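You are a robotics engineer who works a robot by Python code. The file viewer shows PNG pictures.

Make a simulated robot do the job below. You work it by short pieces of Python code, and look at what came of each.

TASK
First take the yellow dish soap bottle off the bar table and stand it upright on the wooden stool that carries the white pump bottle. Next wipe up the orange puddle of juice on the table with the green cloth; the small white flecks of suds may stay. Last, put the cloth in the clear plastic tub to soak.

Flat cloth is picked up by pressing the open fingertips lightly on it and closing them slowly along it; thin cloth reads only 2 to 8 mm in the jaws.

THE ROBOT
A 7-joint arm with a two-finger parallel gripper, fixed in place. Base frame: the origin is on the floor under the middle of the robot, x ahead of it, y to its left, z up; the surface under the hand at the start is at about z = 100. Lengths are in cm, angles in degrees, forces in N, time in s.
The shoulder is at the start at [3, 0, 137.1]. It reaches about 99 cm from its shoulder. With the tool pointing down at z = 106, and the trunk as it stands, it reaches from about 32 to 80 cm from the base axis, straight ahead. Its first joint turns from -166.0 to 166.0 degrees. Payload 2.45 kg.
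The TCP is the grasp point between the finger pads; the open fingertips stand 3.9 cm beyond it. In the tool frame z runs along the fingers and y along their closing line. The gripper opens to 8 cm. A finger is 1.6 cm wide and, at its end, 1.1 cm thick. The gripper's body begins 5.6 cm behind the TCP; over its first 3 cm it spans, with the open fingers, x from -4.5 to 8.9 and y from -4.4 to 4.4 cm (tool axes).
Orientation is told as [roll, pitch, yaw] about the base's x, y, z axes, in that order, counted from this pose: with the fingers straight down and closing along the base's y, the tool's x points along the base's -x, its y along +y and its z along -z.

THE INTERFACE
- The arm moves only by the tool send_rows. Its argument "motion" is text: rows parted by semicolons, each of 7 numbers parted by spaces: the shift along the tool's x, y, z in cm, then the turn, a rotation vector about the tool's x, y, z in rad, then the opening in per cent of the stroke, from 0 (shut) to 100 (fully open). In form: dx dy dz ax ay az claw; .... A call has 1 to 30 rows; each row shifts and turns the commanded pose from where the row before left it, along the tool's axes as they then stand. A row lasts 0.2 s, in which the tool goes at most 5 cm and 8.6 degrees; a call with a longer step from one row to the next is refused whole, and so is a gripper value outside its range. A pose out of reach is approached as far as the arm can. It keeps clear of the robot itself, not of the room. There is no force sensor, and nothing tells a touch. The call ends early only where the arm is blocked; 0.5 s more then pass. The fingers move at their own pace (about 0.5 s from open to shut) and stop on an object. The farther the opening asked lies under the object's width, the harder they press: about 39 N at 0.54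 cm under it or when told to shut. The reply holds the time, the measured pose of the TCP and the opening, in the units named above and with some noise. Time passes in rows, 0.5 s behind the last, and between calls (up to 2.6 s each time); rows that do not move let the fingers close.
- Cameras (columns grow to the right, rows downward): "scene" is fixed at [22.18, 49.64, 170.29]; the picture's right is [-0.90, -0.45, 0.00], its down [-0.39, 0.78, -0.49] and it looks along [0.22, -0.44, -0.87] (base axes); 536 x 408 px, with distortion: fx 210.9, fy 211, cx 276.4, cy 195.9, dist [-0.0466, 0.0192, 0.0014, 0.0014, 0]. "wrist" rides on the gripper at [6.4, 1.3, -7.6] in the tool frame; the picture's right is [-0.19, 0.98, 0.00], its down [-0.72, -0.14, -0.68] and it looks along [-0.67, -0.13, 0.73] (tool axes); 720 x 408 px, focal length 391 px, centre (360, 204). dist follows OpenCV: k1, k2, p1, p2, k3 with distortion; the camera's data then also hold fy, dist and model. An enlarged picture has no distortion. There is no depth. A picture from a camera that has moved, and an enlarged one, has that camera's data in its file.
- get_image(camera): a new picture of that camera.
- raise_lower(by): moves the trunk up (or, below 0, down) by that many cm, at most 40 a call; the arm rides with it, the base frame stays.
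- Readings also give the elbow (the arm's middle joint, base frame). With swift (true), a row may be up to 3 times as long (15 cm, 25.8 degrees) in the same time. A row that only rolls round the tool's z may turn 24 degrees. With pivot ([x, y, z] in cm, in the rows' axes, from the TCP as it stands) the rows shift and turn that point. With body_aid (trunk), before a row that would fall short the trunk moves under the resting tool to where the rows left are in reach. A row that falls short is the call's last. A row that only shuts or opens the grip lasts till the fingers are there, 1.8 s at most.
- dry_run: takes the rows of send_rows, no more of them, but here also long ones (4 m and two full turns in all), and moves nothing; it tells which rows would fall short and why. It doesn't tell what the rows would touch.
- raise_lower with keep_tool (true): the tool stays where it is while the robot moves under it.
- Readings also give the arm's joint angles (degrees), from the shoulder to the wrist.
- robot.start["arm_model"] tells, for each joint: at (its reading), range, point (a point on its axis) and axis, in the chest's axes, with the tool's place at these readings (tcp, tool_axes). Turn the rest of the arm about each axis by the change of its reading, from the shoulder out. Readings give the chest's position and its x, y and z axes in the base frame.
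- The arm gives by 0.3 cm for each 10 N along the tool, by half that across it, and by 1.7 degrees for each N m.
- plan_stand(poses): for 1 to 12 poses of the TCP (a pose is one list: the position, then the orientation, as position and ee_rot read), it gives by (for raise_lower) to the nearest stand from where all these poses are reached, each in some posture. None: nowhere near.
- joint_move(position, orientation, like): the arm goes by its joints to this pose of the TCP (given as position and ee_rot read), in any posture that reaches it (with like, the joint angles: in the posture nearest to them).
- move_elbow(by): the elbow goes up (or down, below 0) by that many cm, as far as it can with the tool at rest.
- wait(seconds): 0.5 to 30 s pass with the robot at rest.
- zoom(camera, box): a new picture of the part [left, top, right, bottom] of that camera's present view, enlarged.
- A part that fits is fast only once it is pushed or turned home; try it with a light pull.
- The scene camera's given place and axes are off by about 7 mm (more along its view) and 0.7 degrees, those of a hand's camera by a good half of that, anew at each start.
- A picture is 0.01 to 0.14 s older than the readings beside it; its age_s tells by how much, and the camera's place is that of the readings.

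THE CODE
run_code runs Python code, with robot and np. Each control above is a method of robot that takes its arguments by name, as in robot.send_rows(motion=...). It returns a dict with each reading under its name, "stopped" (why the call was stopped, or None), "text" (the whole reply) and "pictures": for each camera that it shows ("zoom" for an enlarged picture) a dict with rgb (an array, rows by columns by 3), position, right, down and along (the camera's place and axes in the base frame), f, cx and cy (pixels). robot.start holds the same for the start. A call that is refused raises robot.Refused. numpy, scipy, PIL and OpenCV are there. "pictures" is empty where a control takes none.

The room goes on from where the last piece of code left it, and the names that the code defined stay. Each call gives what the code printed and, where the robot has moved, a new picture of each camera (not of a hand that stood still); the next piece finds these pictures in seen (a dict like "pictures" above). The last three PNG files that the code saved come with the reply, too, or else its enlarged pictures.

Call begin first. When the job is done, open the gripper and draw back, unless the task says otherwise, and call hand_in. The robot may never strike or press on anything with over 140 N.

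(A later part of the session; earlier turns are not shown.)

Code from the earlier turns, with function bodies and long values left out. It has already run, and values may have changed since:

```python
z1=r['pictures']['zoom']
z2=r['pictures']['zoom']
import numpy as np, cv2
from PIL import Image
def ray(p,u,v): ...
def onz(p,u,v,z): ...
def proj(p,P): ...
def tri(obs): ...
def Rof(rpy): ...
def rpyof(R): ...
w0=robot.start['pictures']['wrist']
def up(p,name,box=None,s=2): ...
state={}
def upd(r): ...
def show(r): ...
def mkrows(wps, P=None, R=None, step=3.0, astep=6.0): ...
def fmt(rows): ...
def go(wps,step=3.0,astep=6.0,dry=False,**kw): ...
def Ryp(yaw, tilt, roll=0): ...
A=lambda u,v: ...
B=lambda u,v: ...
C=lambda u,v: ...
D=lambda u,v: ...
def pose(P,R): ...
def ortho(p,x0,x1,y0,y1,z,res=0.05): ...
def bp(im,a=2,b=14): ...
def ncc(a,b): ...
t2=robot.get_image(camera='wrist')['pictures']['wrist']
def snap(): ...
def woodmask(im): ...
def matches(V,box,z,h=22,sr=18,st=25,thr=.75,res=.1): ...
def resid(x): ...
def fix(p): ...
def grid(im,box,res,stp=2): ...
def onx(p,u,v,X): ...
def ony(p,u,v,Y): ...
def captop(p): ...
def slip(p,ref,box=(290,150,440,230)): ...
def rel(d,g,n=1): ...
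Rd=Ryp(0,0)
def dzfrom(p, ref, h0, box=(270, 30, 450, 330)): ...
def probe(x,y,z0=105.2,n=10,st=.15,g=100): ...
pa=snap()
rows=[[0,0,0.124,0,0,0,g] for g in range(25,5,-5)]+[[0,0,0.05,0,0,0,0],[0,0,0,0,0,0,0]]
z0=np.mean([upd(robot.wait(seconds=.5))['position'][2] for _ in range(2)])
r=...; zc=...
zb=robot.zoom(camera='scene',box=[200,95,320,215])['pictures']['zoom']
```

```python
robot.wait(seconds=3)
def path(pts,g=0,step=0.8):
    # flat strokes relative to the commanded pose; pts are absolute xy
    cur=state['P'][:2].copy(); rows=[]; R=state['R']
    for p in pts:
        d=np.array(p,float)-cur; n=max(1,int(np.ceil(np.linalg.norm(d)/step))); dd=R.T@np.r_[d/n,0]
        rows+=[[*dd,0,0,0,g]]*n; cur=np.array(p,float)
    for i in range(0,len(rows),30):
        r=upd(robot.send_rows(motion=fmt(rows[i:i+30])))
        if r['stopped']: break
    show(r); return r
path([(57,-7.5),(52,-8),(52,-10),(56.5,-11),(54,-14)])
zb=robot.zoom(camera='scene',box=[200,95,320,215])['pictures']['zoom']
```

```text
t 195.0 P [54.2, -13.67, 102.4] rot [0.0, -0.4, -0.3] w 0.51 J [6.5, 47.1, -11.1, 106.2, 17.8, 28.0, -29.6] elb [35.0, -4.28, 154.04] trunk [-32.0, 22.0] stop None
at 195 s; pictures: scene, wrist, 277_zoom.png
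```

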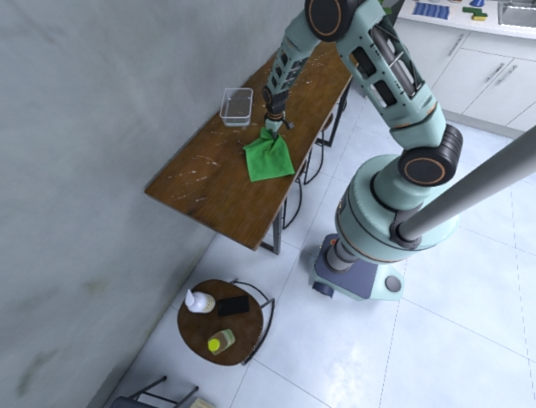

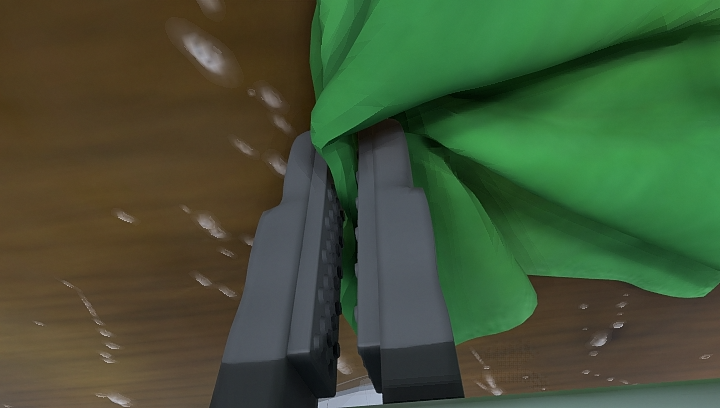

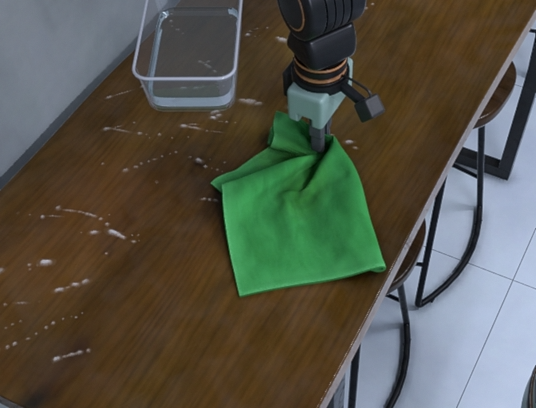

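```python
path([(54,-34)],step=0.7)
zb=robot.zoom(camera='scene',box=[200,75,330,195])['pictures']['zoom']
zc_=robot.zoom(camera='scene',box=[232,120,300,172])['pictures']['zoom']
```

```text
t 201.3 P [53.97, -34.27, 102.29] rot [0.1, -0.3, -0.3] w 0.51 J [27.1, 54.5, -10.2, 87.9, 13.6, 38.7, -43.4] elb [34.15, -16.77, 149.59] trunk [-32.0, 22.0] stop None
at 201 s; pictures: scene, wrist, 280_zoom.png, 281_zoom.png
```

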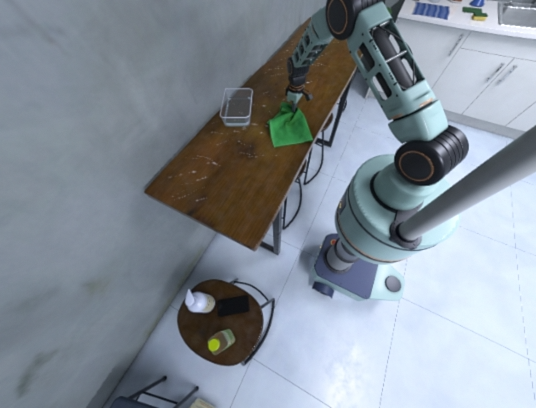

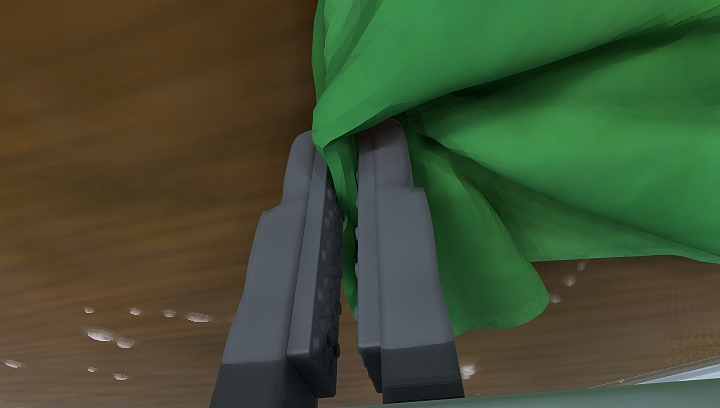

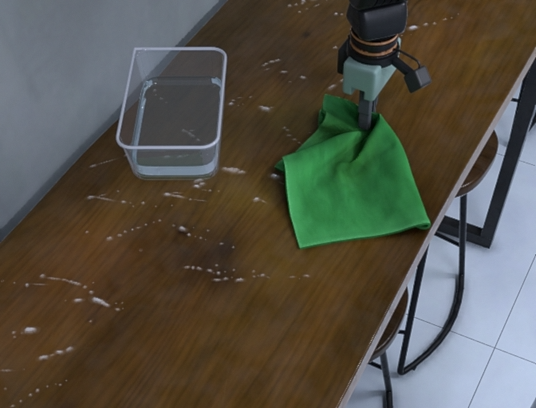

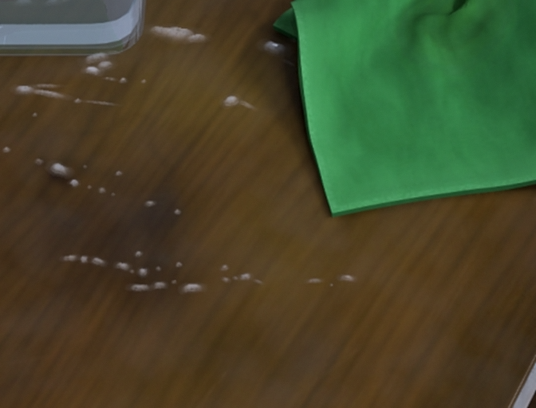

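```python
go([([54,-33,108],Rd,0,1.2),([52,-28,122],Rd,0,2),([52,-28,133],Rd,0,2)])
robot.wait(seconds=1)
za=robot.zoom(camera='scene',box=[235,115,305,170])['pictures']['zoom']
zb=robot.zoom(camera='scene',box=[255,75,325,130])['pictures']['zoom']
zc_=robot.zoom(camera='scene',box=[215,30,375,190])['pictures']['zoom']
```

```text
t 205.6 P [51.85, -28.05, 132.72] rot [-0.5, 0.2, 0.2] w 0.51 J [17.9, 25.1, -16.0, 89.2, 6.8, 66.6, -35.3] elb [22.18, -7.4, 164.35] trunk [-32.0, 22.0] stop None
at 209 s; pictures: scene, wrist, 285_zoom.png, 286_zoom.png, 287_zoom.png
```

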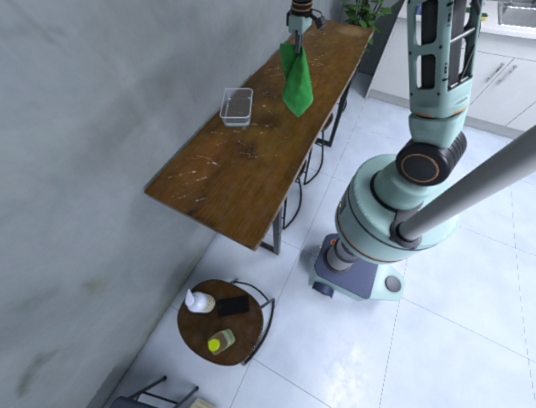

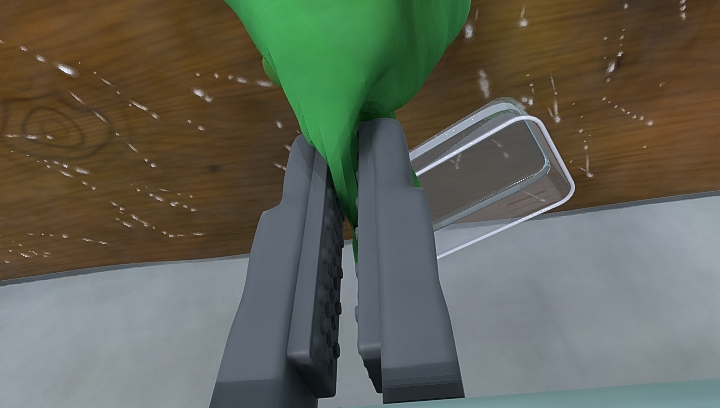

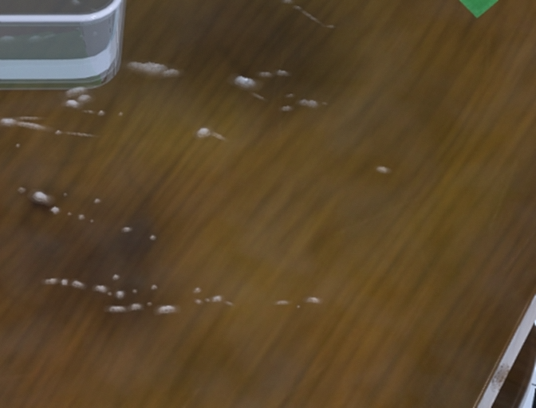

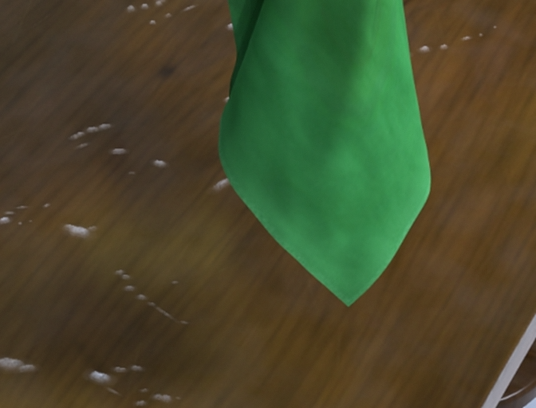

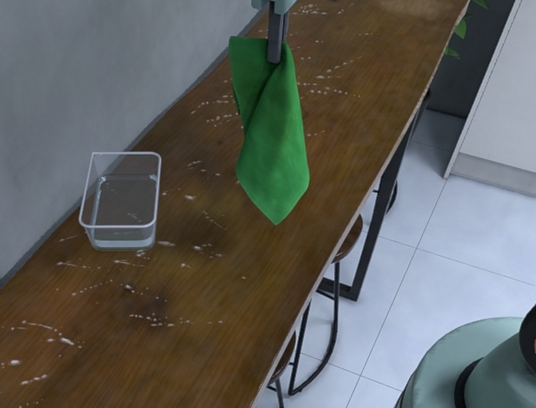

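```python
go([([54,24,133],Rd,0,2.2)])
robot.wait(seconds=1)
go([([54,21,124],Rd,0,1.5),([54,5,105],Rd,0,1.5)])
z0=np.mean([upd(robot.wait(seconds=.5))['position'][2] for _ in range(2)]); zc=z0
for i in range(13):
    r=rel([0,0,-.3],0); zc-=.3; print(round(zc,2),r['position'],r['grip_width'])
    if r['position'][2]-zc>0.33: break
zb=robot.zoom(camera='scene',box=[200,110,320,230])['pictures']['zoom']
```

```text
t 216.4 P [54.1, 24.18, 133.01] rot [0.1, -0.4, 0.0] w 0.51 J [-27.9, 24.6, -3.5, 88.3, 1.5, 66.8, 24.1] elb [21.01, 9.5, 164.32] trunk [-32.0, 22.0] stop None
t 223.3 P [54.1, 4.94, 104.95] rot [-0.2, 0.0, -0.3] w 0.51 J [-7.6, 42.1, -2.5, 109.9, 3.4, 28.1, 3.2] elb [32.93, 4.02, 156.72] trunk [-32.0, 22.0] stop None
104.57 [54.09, 5.01, 104.62] 0.51
104.27 [53.9, 4.92, 104.46] 0.51
103.97 [53.93, 4.97, 103.99] 0.51
103.67 [53.92, 4.89, 103.65] 0.51
103.37 [53.95, 5.12, 103.44] 0.51
103.07 [54.02, 5.1, 103.2] 0.51
102.77 [53.96, 5.15, 102.95] 0.51
102.47 [54.05, 5.06, 102.53] 0.51
102.17 [53.99, 5.09, 102.42] 0.51
101.87 [54.12, 5.09, 102.43] 0.51
at 232 s; pictures: scene, wrist, 304_zoom.png
```

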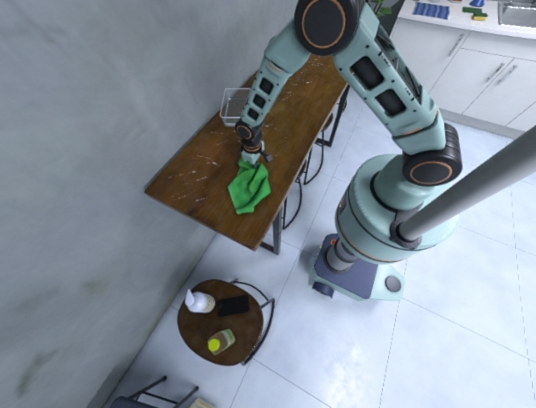

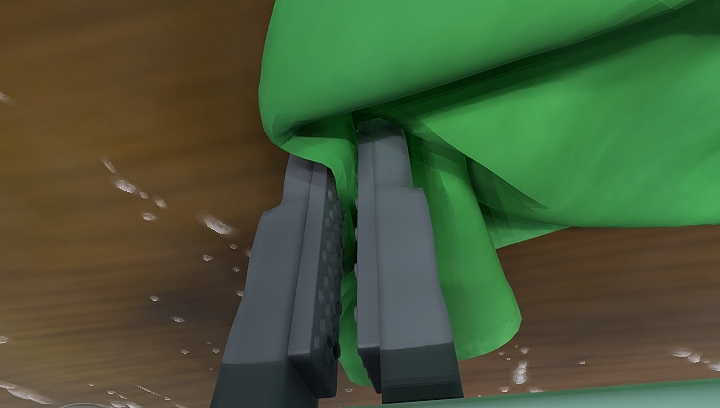

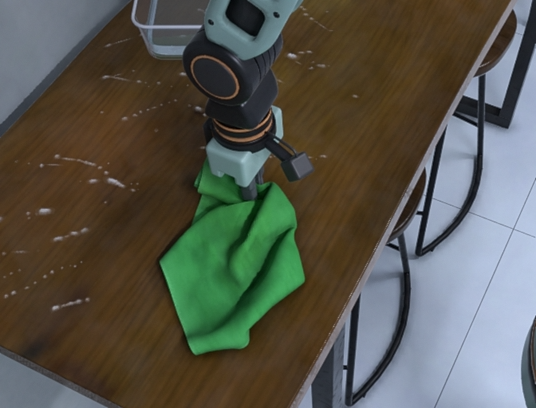

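```python
rel([0,0,0.12],0)
pts=[]; 
for i,y in enumerate(np.arange(2,-12.1,-1.5)): pts.append((50 if i%2==0 else 59,y))
path(pts,step=1.2)
path([(54,-16),(54,-24)],step=1.2)
go([([54,-23,108],Rd,0,1.2),([52,-22,122],Rd,0,2),([52,-22,133],Rd,0,2)])
robot.wait(seconds=1)
za=robot.zoom(camera='scene',box=[232,120,302,175])['pictures']['zoom']
zc_=robot.zoom(camera='scene',box=[190,50,350,210])['pictures']['zoom']
```

```text
t 248.9 P [59.14, -11.76, 102.19] rot [-0.1, 0.2, -0.5] w 0.51 J [11.6, 50.5, -0.3, 96.6, 0.1, 33.0, -11.5] elb [36.0, -6.51, 151.85] trunk [-32.0, 22.0] stop None
t 252.0 P [54.13, -23.94, 101.97] rot [-0.1, 0.1, -0.5] w 0.51 J [25.9, 49.7, 1.0, 98.8, -1.6, 31.6, -23.4] elb [32.89, -14.34, 152.34] trunk [-32.0, 22.0] stop None
t 256.5 P [52.14, -22.29, 133.02] rot [0.3, 0.3, 0.5] w 0.51 J [25.9, 21.2, 1.9, 93.5, -0.5, 65.7, -24.5] elb [19.77, -7.85, 165.85] trunk [-32.0, 22.0] stop None
at 259 s; pictures: scene, wrist, 313_zoom.png, 314_zoom.png
```

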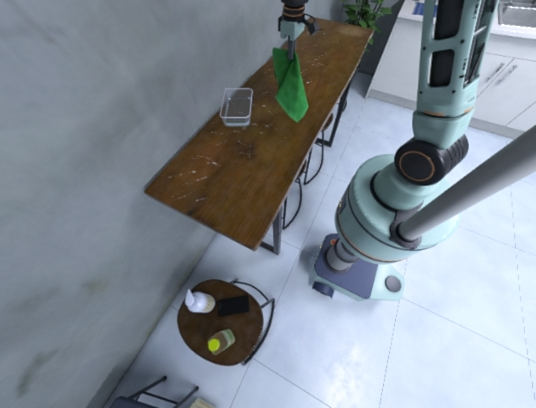

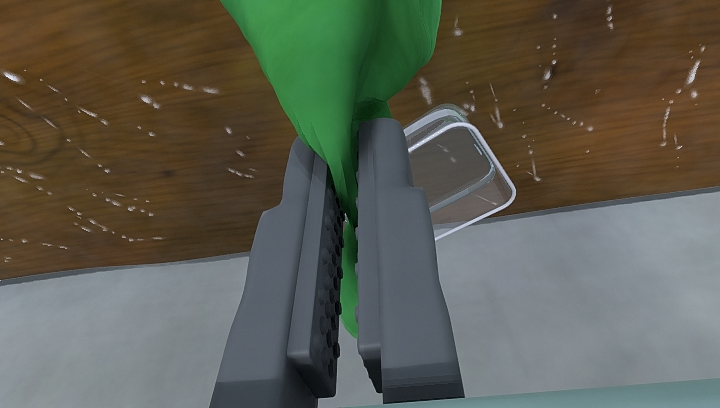

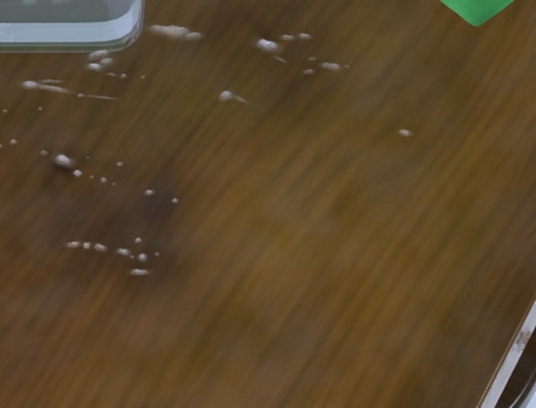

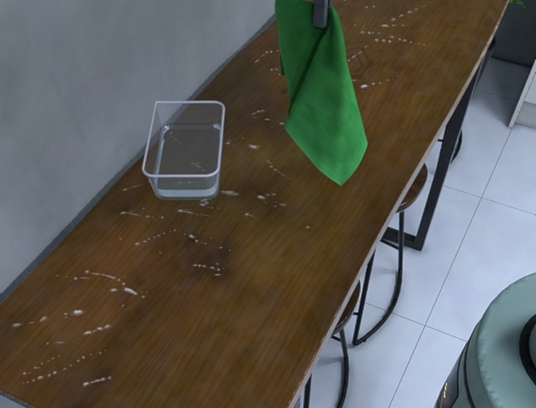

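```python
go([([44,-22,134],Ryp(0,-22),0)],step=1.5,astep=4); robot.wait(seconds=1)
pa=snap()
za=robot.zoom(camera='wrist',box=[430,20,720,240])['pictures']['zoom']
box=(36,72,-24,16)
Image.fromarray(np.hstack([grid(ortho(fix(p),*box,100.1,.05),box,.05,4) for p in (t2,za)])).save('a.png')
box=(62,96,-40,-2)
Image.fromarray(np.hstack([grid(ortho(fix(p),*box,106,.05),box,.05,2) for p in (w0,pa)])).save('b.png')
```

```text
t 263.8 P [44.07, -21.99, 134.09] rot [-0.1, 21.7, -0.3] w 0.51 J [23.7, 20.3, -0.8, 95.6, -8.6, 84.1, -21.8] elb [19.21, -7.16, 165.82] trunk [-32.0, 22.0] stop None
at 266 s; pictures: scene, wrist, a.png, b.png
```

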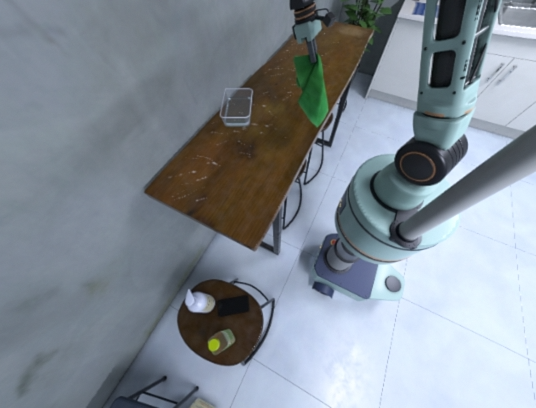

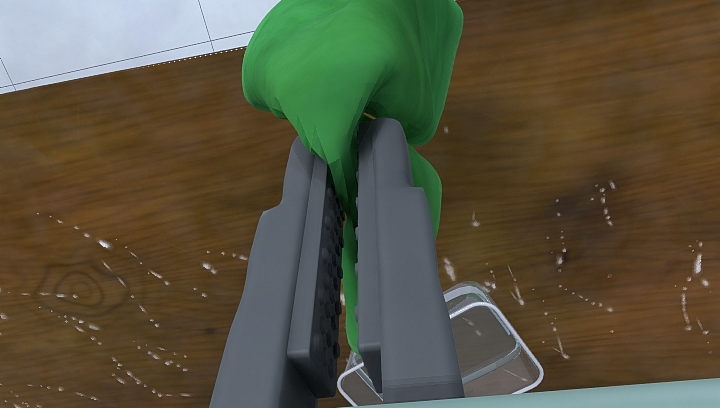

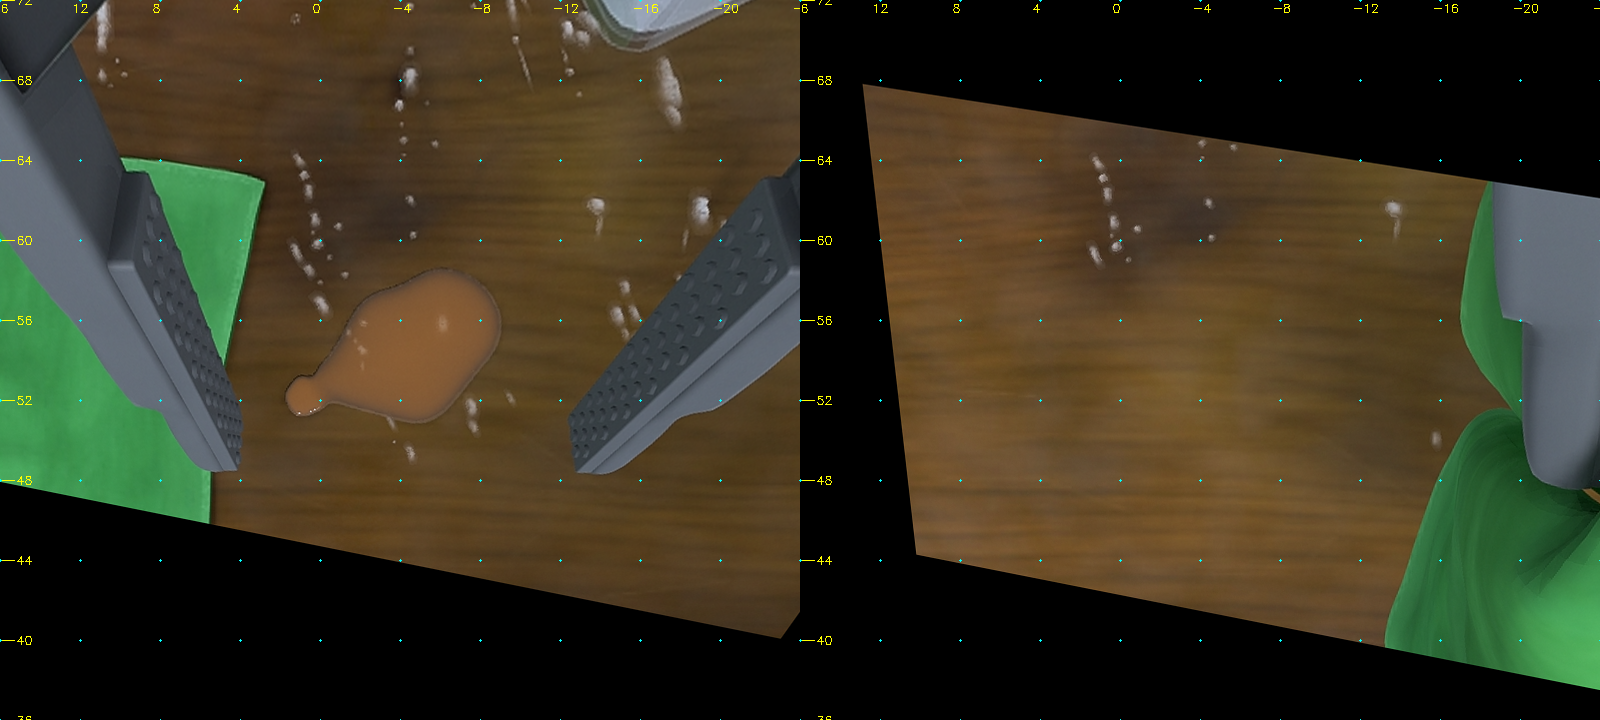

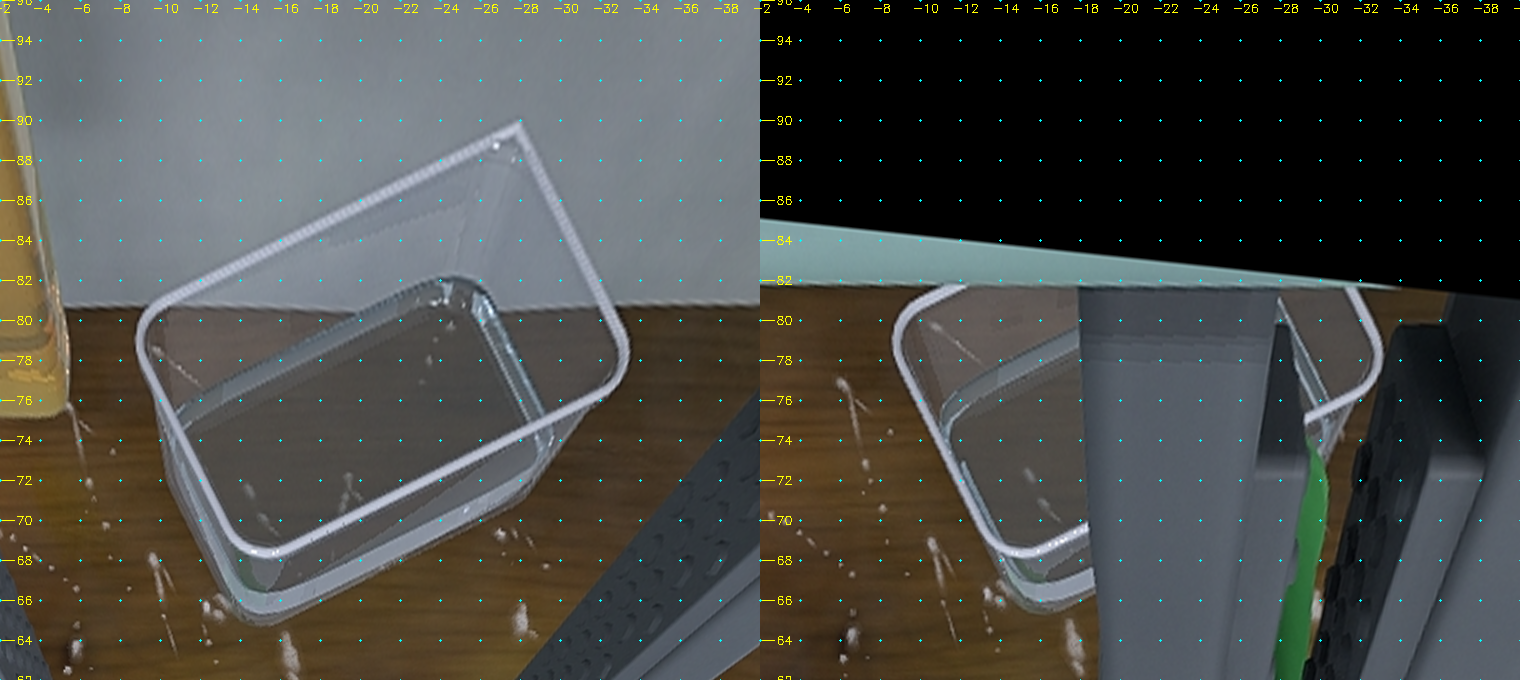

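```python
for uv in [(341,185),(367,150),(286,128),(277,5),(340,10)]: print(uv,ony(zc_,*uv,-22.3))
TC=np.array([78.7,-21.1]); ax=np.array([np.cos(np.radians(-64)),np.sin(np.radians(-64))])
Rt=Ryp(-15,15,49)
print(rpyof(Rt),Rt)
print(robot.plan_stand(poses=[pose([79.5,-23,140],Rt),pose([79.5,-23,106],Rt)])['text'])
go([([56,-22,140],Ryp(-15,5,49),0),([79.5,-23,140],Rt,0),([79.5,-23,107],Rt,0)],dry=True)
```

```text
(341, 185) [ 46.88 -22.3  105.41]
(367, 150) [ 43.13 -22.3  113.92]
(286, 128) [ 57.85 -22.3  113.23]
(277, 5) [ 59.29 -22.3  131.88]
(340, 10) [ 49.84 -22.3  133.28]
[ 11.43  -9.78 -64.98] [[-0.42  0.87  0.25]
 [ 0.89  0.45 -0.07]
 [-0.17  0.2  -0.97]]
by: None
would fall short: row 11, 12 (row 11: the arm is stretched; short by 2.7 cm and 1.0 degrees; another posture of the arm reaches the last pose; with body_aid the robot looks for a place from which the rows are in reach)
at 270 s; pictures: scene, wrist
```

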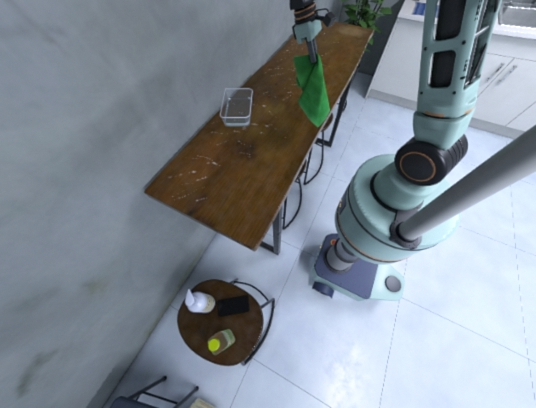

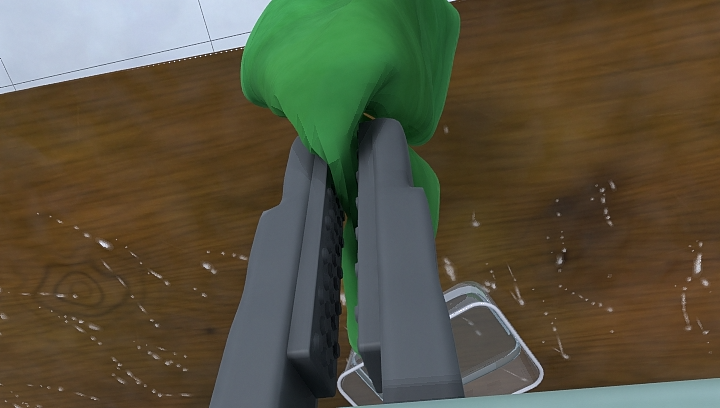

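```python
for t in (20,25,30):
    Rt=Ryp(-15,t,49)
    print(t,robot.plan_stand(poses=[pose([79.3,-22.3,137],Rt),pose([79.3,-22.3,106],Rt),pose([81,-25,120],Rt)])['text'])
Rt=Ryp(-15,25,49)
go([([56,-22,137],Ryp(-15,5,49),0),([79.3,-22.3,137],Rt,0),([79.3,-22.3,106],Rt,0)],dry=True)
```

```text
20 by: None
25 by: 10.0
30 by: 10.0
every row is in reach
at 271 s; pictures: scene, wrist
```

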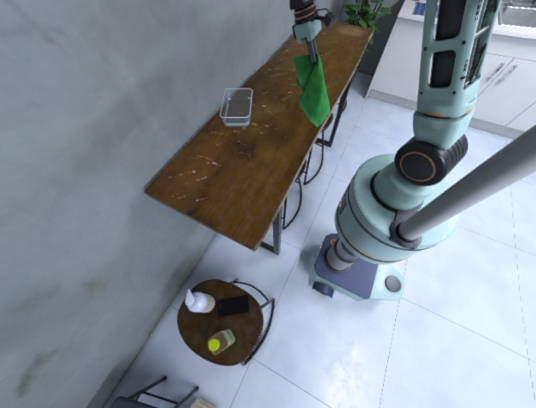

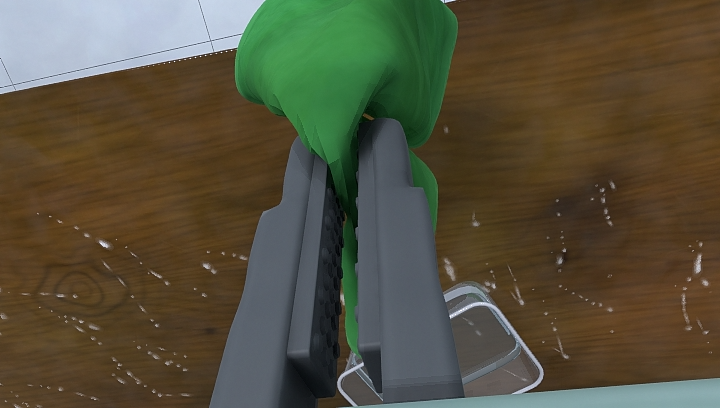

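```python
go([([56,-22,137],Ryp(-15,5,49),0,1.2),([78.8,-22.3,137],Rt,0,1.2)],astep=4)
robot.wait(seconds=3)
za=robot.zoom(camera='scene',box=[170,10,310,140])['pictures']['zoom']
```

```text
t 279.8 P [78.85, -22.22, 136.81] rot [19.2, -15.9, -66.7] w 0.42 J [13.3, 48.1, -8.1, 45.1, 8.0, 62.4, 44.4] elb [35.02, -8.08, 153.28] trunk [-32.0, 22.0] stop None
at 284 s; pictures: scene, wrist, 332_zoom.png
```

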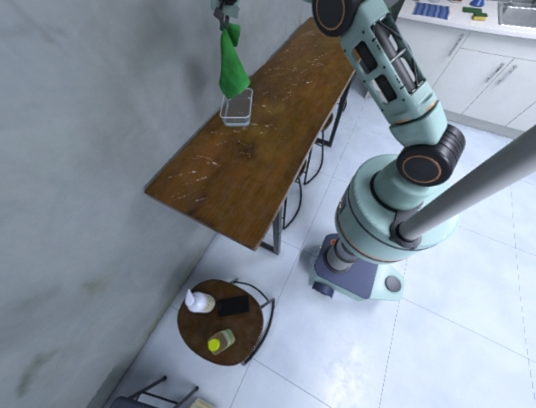

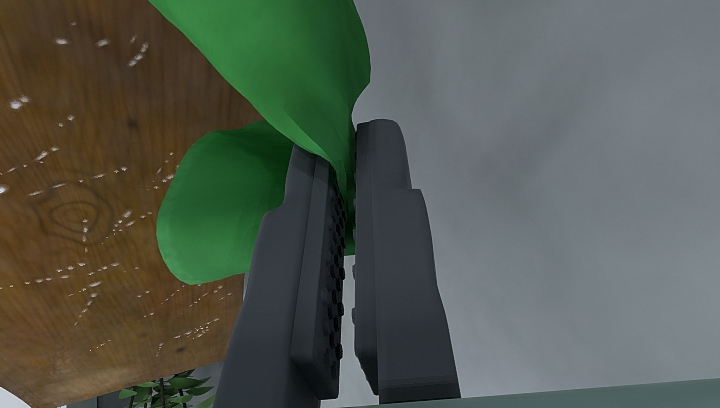

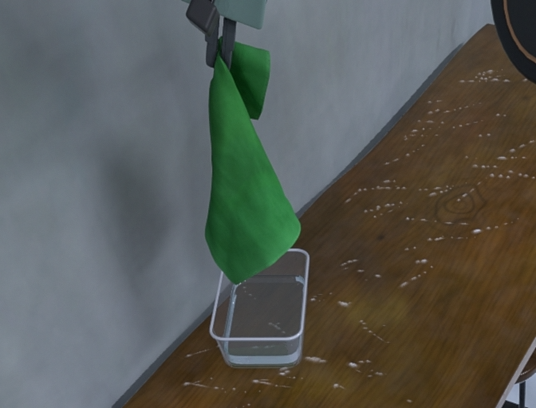

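```python
nx=np.array([-ax[1],ax[0]])  # across the tub, toward the wall
def ontub(p,u,v,s=0):
    o,d=ray(p,u,v); t=(s-(o[:2]-TC)@ax)/(d[:2]@ax); Q=o+t*d; return np.array([(Q[:2]-TC)@ax,(Q[:2]-TC)@nx,Q[2]])
def tubc(Q): return np.array([(Q[:2]-TC)@ax,(Q[:2]-TC)@nx,Q[2]])
print('tcp',tubc(state['P']), 'tip',tubc(state['P']+state['R'][:,2]*1.55), proj(za,state['P']+state['R'][:,2]*1.55))
for n_,uv in dict(tip=(235,283),l=(206,235),r=(300,232),flap=(258,118),fing=(220,66)).items(): print(n_,[ontub(za,*uv,s) for s in (-5,0,5)])
for uv in [(211,336),(303,337),(309,252)]: print('rim',tubc(onz(za,*uv,106)))
```

```text
tcp [  1.07  -0.36 136.81] tip [  1.5    0.13 135.4 ] [219.94  60.21]
tip [array([ -5.  ,   2.54, 110.68]), array([ -0.  ,   3.88, 107.1 ]), array([  5.  ,   5.22, 103.53])]
l [array([ -5.  ,   5.04, 118.  ]), array([ -0.  ,   6.53, 114.86]), array([  5.  ,   8.02, 111.72])]
r [array([ -5.  ,  -7.9 , 118.49]), array([  0.  ,  -7.19, 115.38]), array([  5.  ,  -6.48, 112.28])]
flap [array([ -5.  ,  -4.53, 132.3 ]), array([ -0.  ,  -3.61, 130.02]), array([  5.  ,  -2.7 , 127.74])]
fing [array([ -5.  ,  -1.2 , 137.39]), array([ -0.  ,  -0.08, 135.41]), array([  5.  ,   1.03, 133.44])]
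rim [-10.81   6.35 106.  ]
rim [-10.91  -7.37 106.  ]
rim [  9.62  -6.92 106.  ]
at 284 s; pictures: none, as the robot has not moved
```

```python
def T(s,n,z): return np.r_[TC+s*ax+n*nx,z]
go([(T(1.5,-0.8,129.5),Rt,0,0.8)])
robot.wait(seconds=1)
za=robot.zoom(camera='scene',box=[190,40,290,140])['pictures']['zoom']
```

```text
t 289.7 P [78.42, -22.75, 129.63] rot [19.6, -16.4, -66.9] w 0.42 J [13.4, 48.1, -7.6, 56.3, 8.6, 50.6, 42.7] elb [35.02, -8.08, 153.28] trunk [-32.0, 22.0] stop None
at 292 s; pictures: scene, wrist, 336_zoom.png
```

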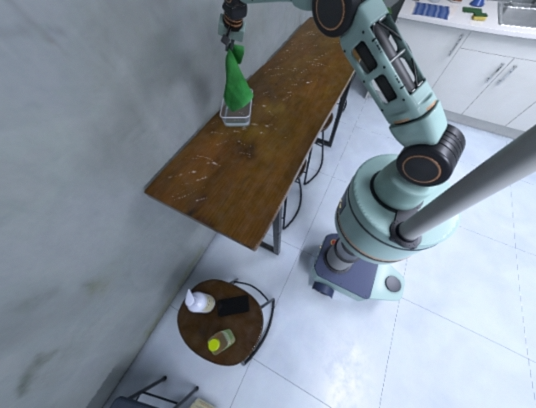

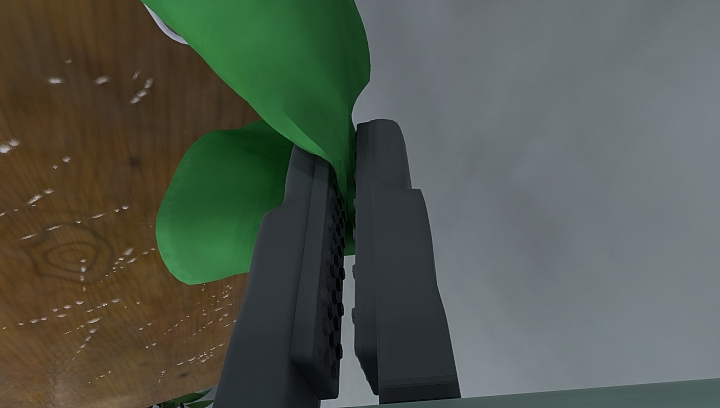

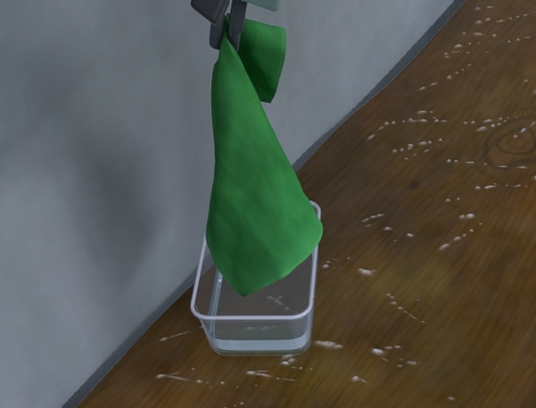

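```python
go([(T(1.5,0.8,129),Rt,0,0.5),(T(1.5,0.8,124),Rt,0,0.6)])
robot.wait(seconds=1)
za=robot.zoom(camera='scene',box=[190,45,290,140])['pictures']['zoom']
```

```text
t 294.9 P [80.05, -22.06, 123.81] rot [19.2, -15.7, -66.8] w 0.42 J [12.7, 53.2, -7.6, 55.1, 8.8, 47.5, 43.6] elb [36.94, -8.33, 150.43] trunk [-32.0, 22.0] stop None
at 297 s; pictures: scene, wrist, 340_zoom.png
```

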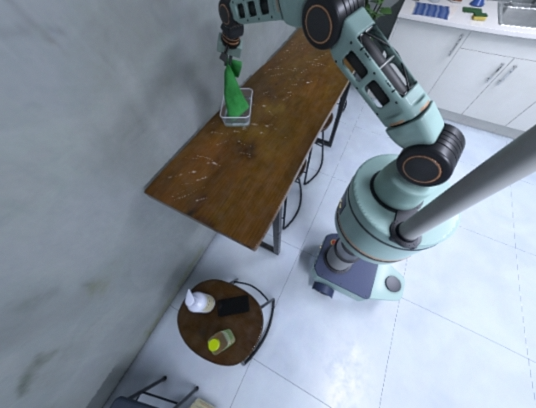

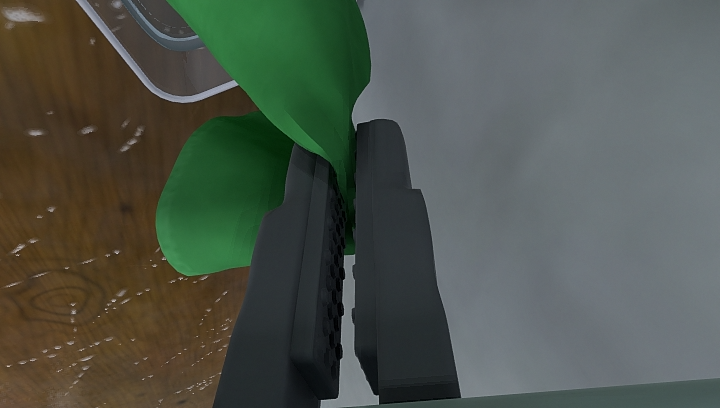

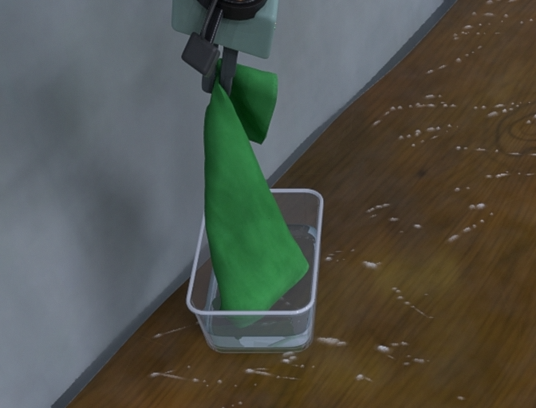

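```python
go([(T(4,-0.3,116.5),Rt,0,0.6)])
robot.wait(seconds=1)
za=robot.zoom(camera='scene',box=[195,55,285,140])['pictures']['zoom']
```

```text
t 299.9 P [80.3, -24.98, 116.73] rot [19.6, -16.3, -67.0] w 0.42 J [15.4, 58.7, -6.3, 55.7, 9.9, 40.8, 40.5] elb [38.34, -10.09, 147.05] trunk [-32.0, 22.0] stop None
at 301 s; pictures: scene, wrist, 344_zoom.png
```

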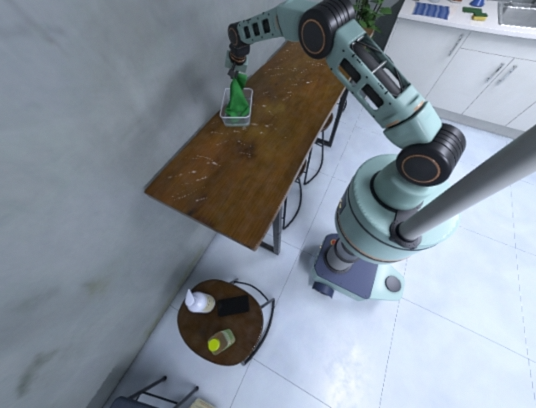

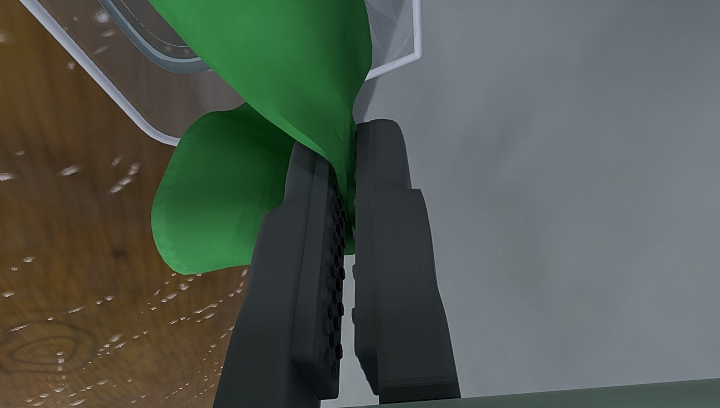

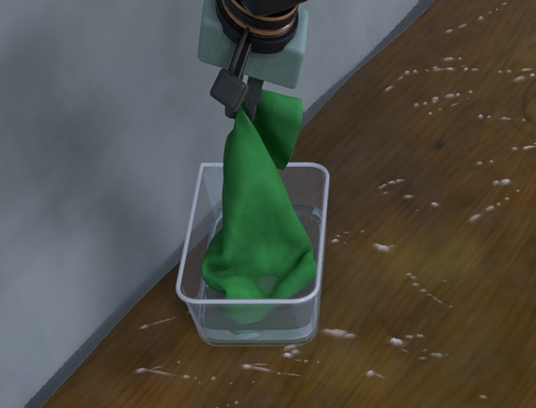

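```python
go([(T(3,0,113),Rt,0,0.6),(T(-1,0.3,109),Ryp(-15,20,49),0,0.6)],astep=2)
robot.wait(seconds=1)
za=robot.zoom(camera='scene',box=[200,65,280,140])['pictures']['zoom']
```

```text
t 304.9 P [78.45, -20.21, 109.02] rot [15.4, -13.0, -65.4] w 0.42 J [11.6, 61.5, -7.1, 61.6, 9.7, 37.4, 43.0] elb [39.66, -7.92, 145.26] trunk [-32.0, 22.0] stop None
at 306 s; pictures: scene, wrist, 348_zoom.png
```

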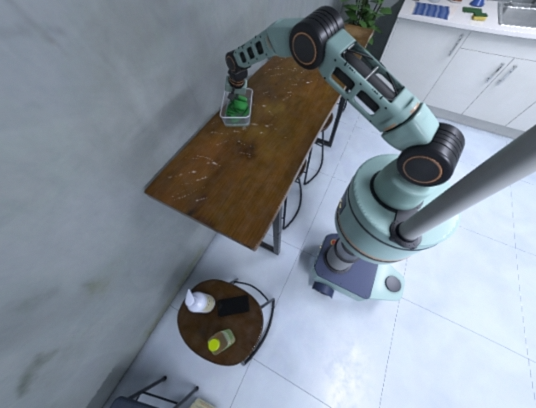

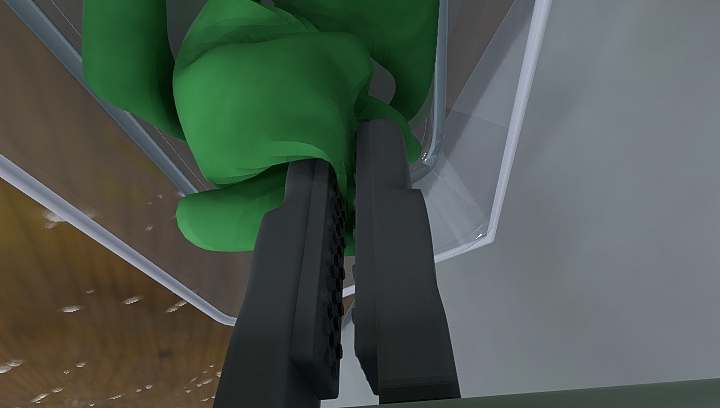

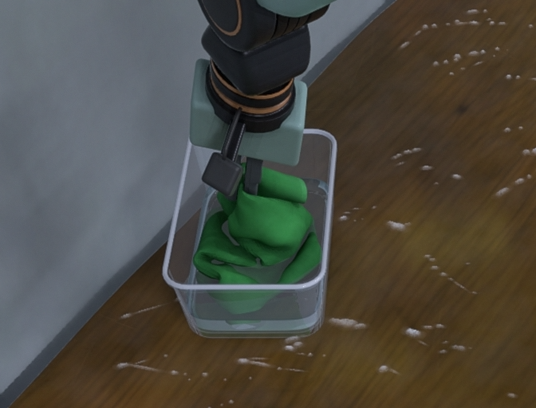

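```python
R20=Ryp(-15,20,49)
go([(T(0,0,105.5),R20,0,0.5)])
P=state['P'].copy()
go([(P+[0,0,0.2],R20,15),(P+[0,0,0.5],R20,28),(P+[0,0,0.8],R20,40)])
robot.wait(seconds=1)
go([(P+[-1.5,0.4,6],R20,40,0.8),(P+[-5,1,14],R20,40,1.5)])
robot.wait(seconds=1)
za=robot.zoom(camera='scene',box=[205,75,270,135])['pictures']['zoom']
```

```text
t 308.1 P [78.47, -21.1, 105.49] rot [15.2, -13.0, -65.6] w 0.42 J [12.3, 65.0, -6.9, 60.0, 10.0, 35.4, 42.7] elb [40.31, -9.02, 142.7] trunk [-32.0, 22.0] stop None
t 309.7 P [78.51, -20.98, 106.38] rot [15.2, -12.9, -65.7] w 3.21 J [12.3, 64.4, -7.0, 59.9, 10.0, 36.3, 42.7] elb [40.15, -8.55, 143.06] trunk [-32.0, 22.0] stop None
t 314.0 P [73.57, -20.19, 119.3] rot [15.2, -12.9, -65.7] w 3.14 J [11.3, 46.9, -8.1, 73.9, 9.4, 39.9, 42.0] elb [34.21, -6.97, 153.93] trunk [-32.0, 22.0] stop None
at 315 s; pictures: scene, wrist, 355_zoom.png
```

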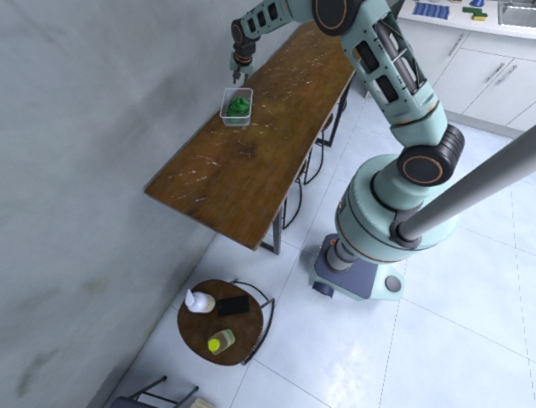

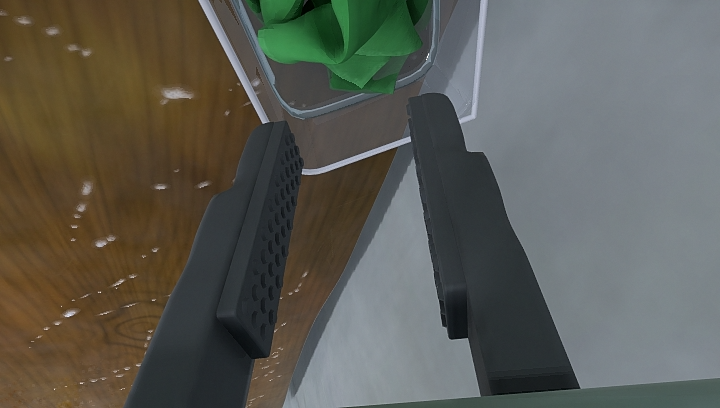

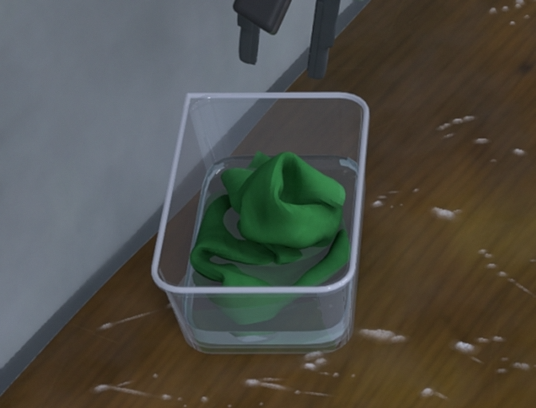

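```python
go([([60,-17,122],Ryp(0,0),100,2),([49,-8,121],Ryp(0,-12),100,2)],astep=5)
robot.wait(seconds=1); pa=snap()
go([([50,-16,127],Ryp(0,0),100,2)]); robot.wait(seconds=2); pb=snap()
up(pa,'a.png',None,1.5)
box=(62,96,-40,-2)
Image.fromarray(np.hstack([grid(ortho(fix(p),*box,106,.06),box,.06,4) for p in (w0,pb)])).save('b.png')
za=robot.zoom(camera='scene',box=[160,250,300,380])['pictures']['zoom']
zb=robot.zoom(camera='scene',box=[130,60,330,260])['pictures']['zoom']
Image.fromarray(np.vstack([np.hstack([z2['rgb'],za['rgb']]),np.hstack([z1['rgb'],zb['rgb']])])).save('c.png')
```

```text
t 319.9 P [49.06, -8.02, 120.93] rot [-0.4, 11.6, -0.3] w 8.01 J [14.4, 25.6, 6.7, 108.5, -5.6, 57.7, -4.3] elb [23.63, -4.91, 163.79] trunk [-32.0, 22.0] stop None
t 322.7 P [50.04, -15.82, 126.91] rot [0.3, 0.3, -0.1] w 8.01 J [23.5, 19.2, 5.7, 106.7, -2.0, 54.5, -16.8] elb [18.97, -6.69, 166.27] trunk [-32.0, 22.0] stop None
at 325 s; pictures: scene, wrist, a.png, b.png, c.png
```

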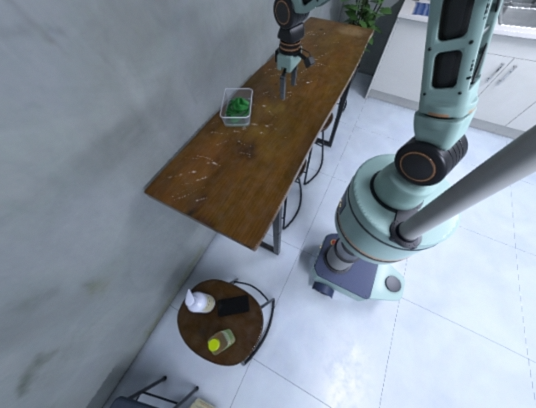

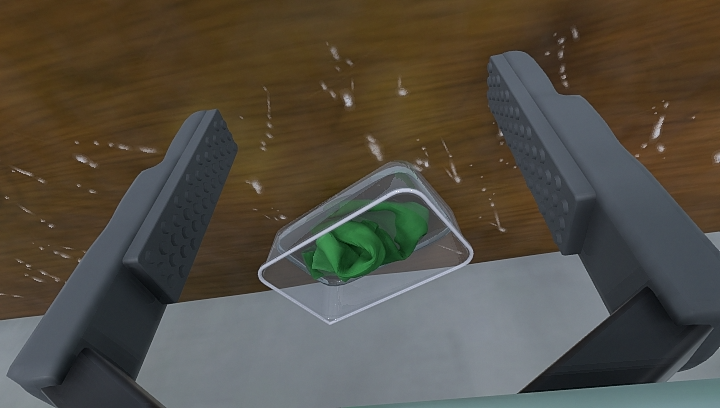

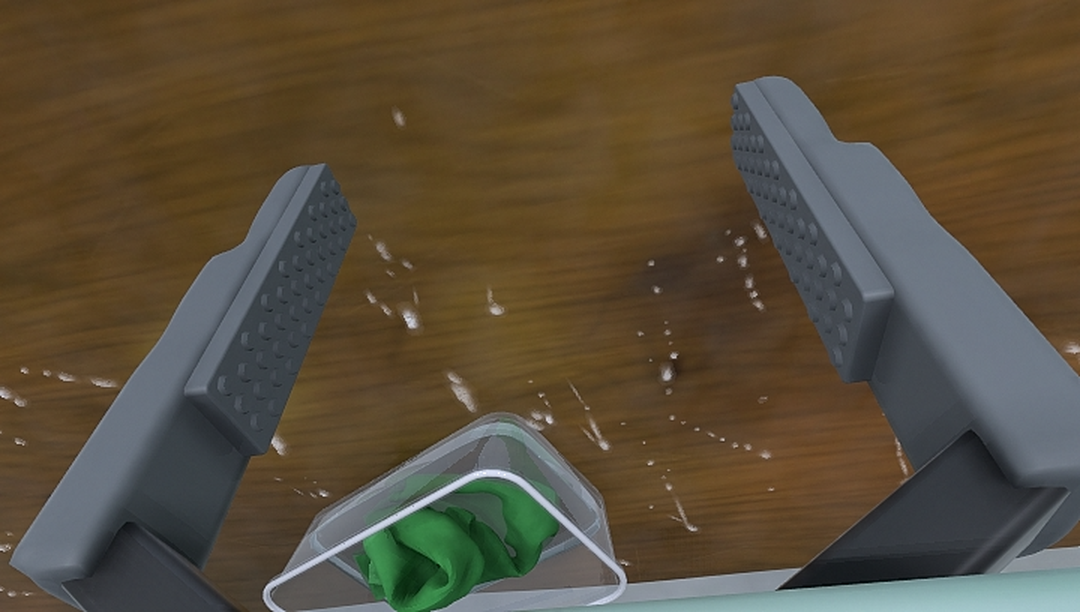

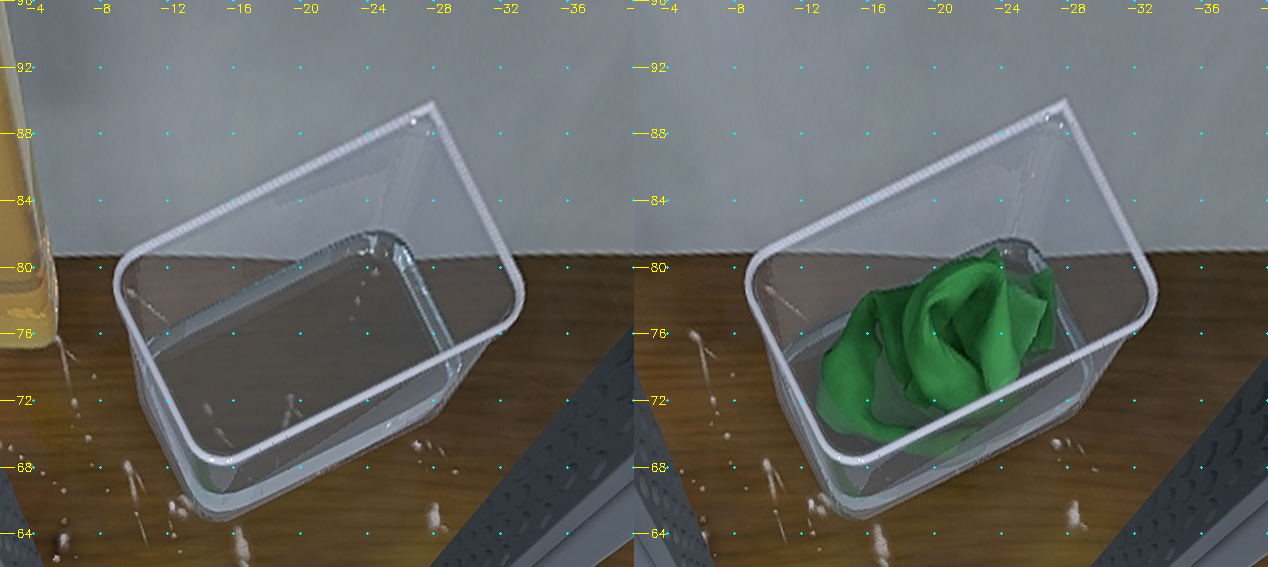

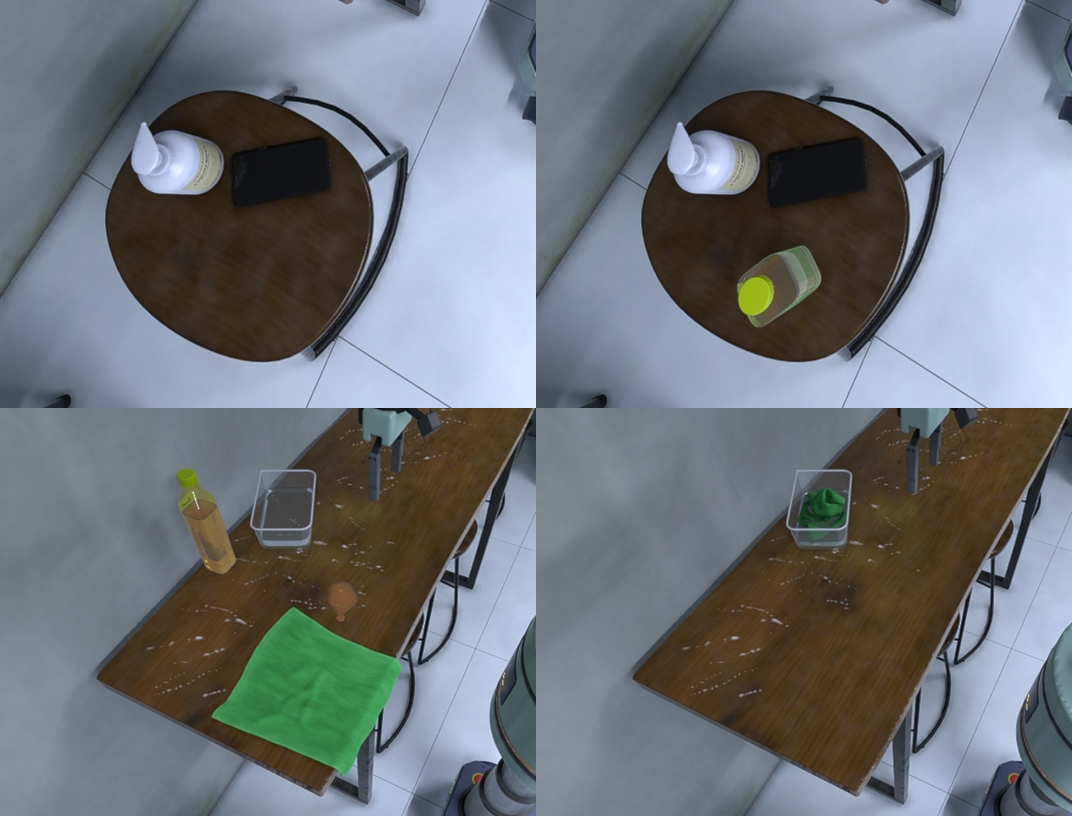

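Request:
hand_in()

```text
Handed in.
```

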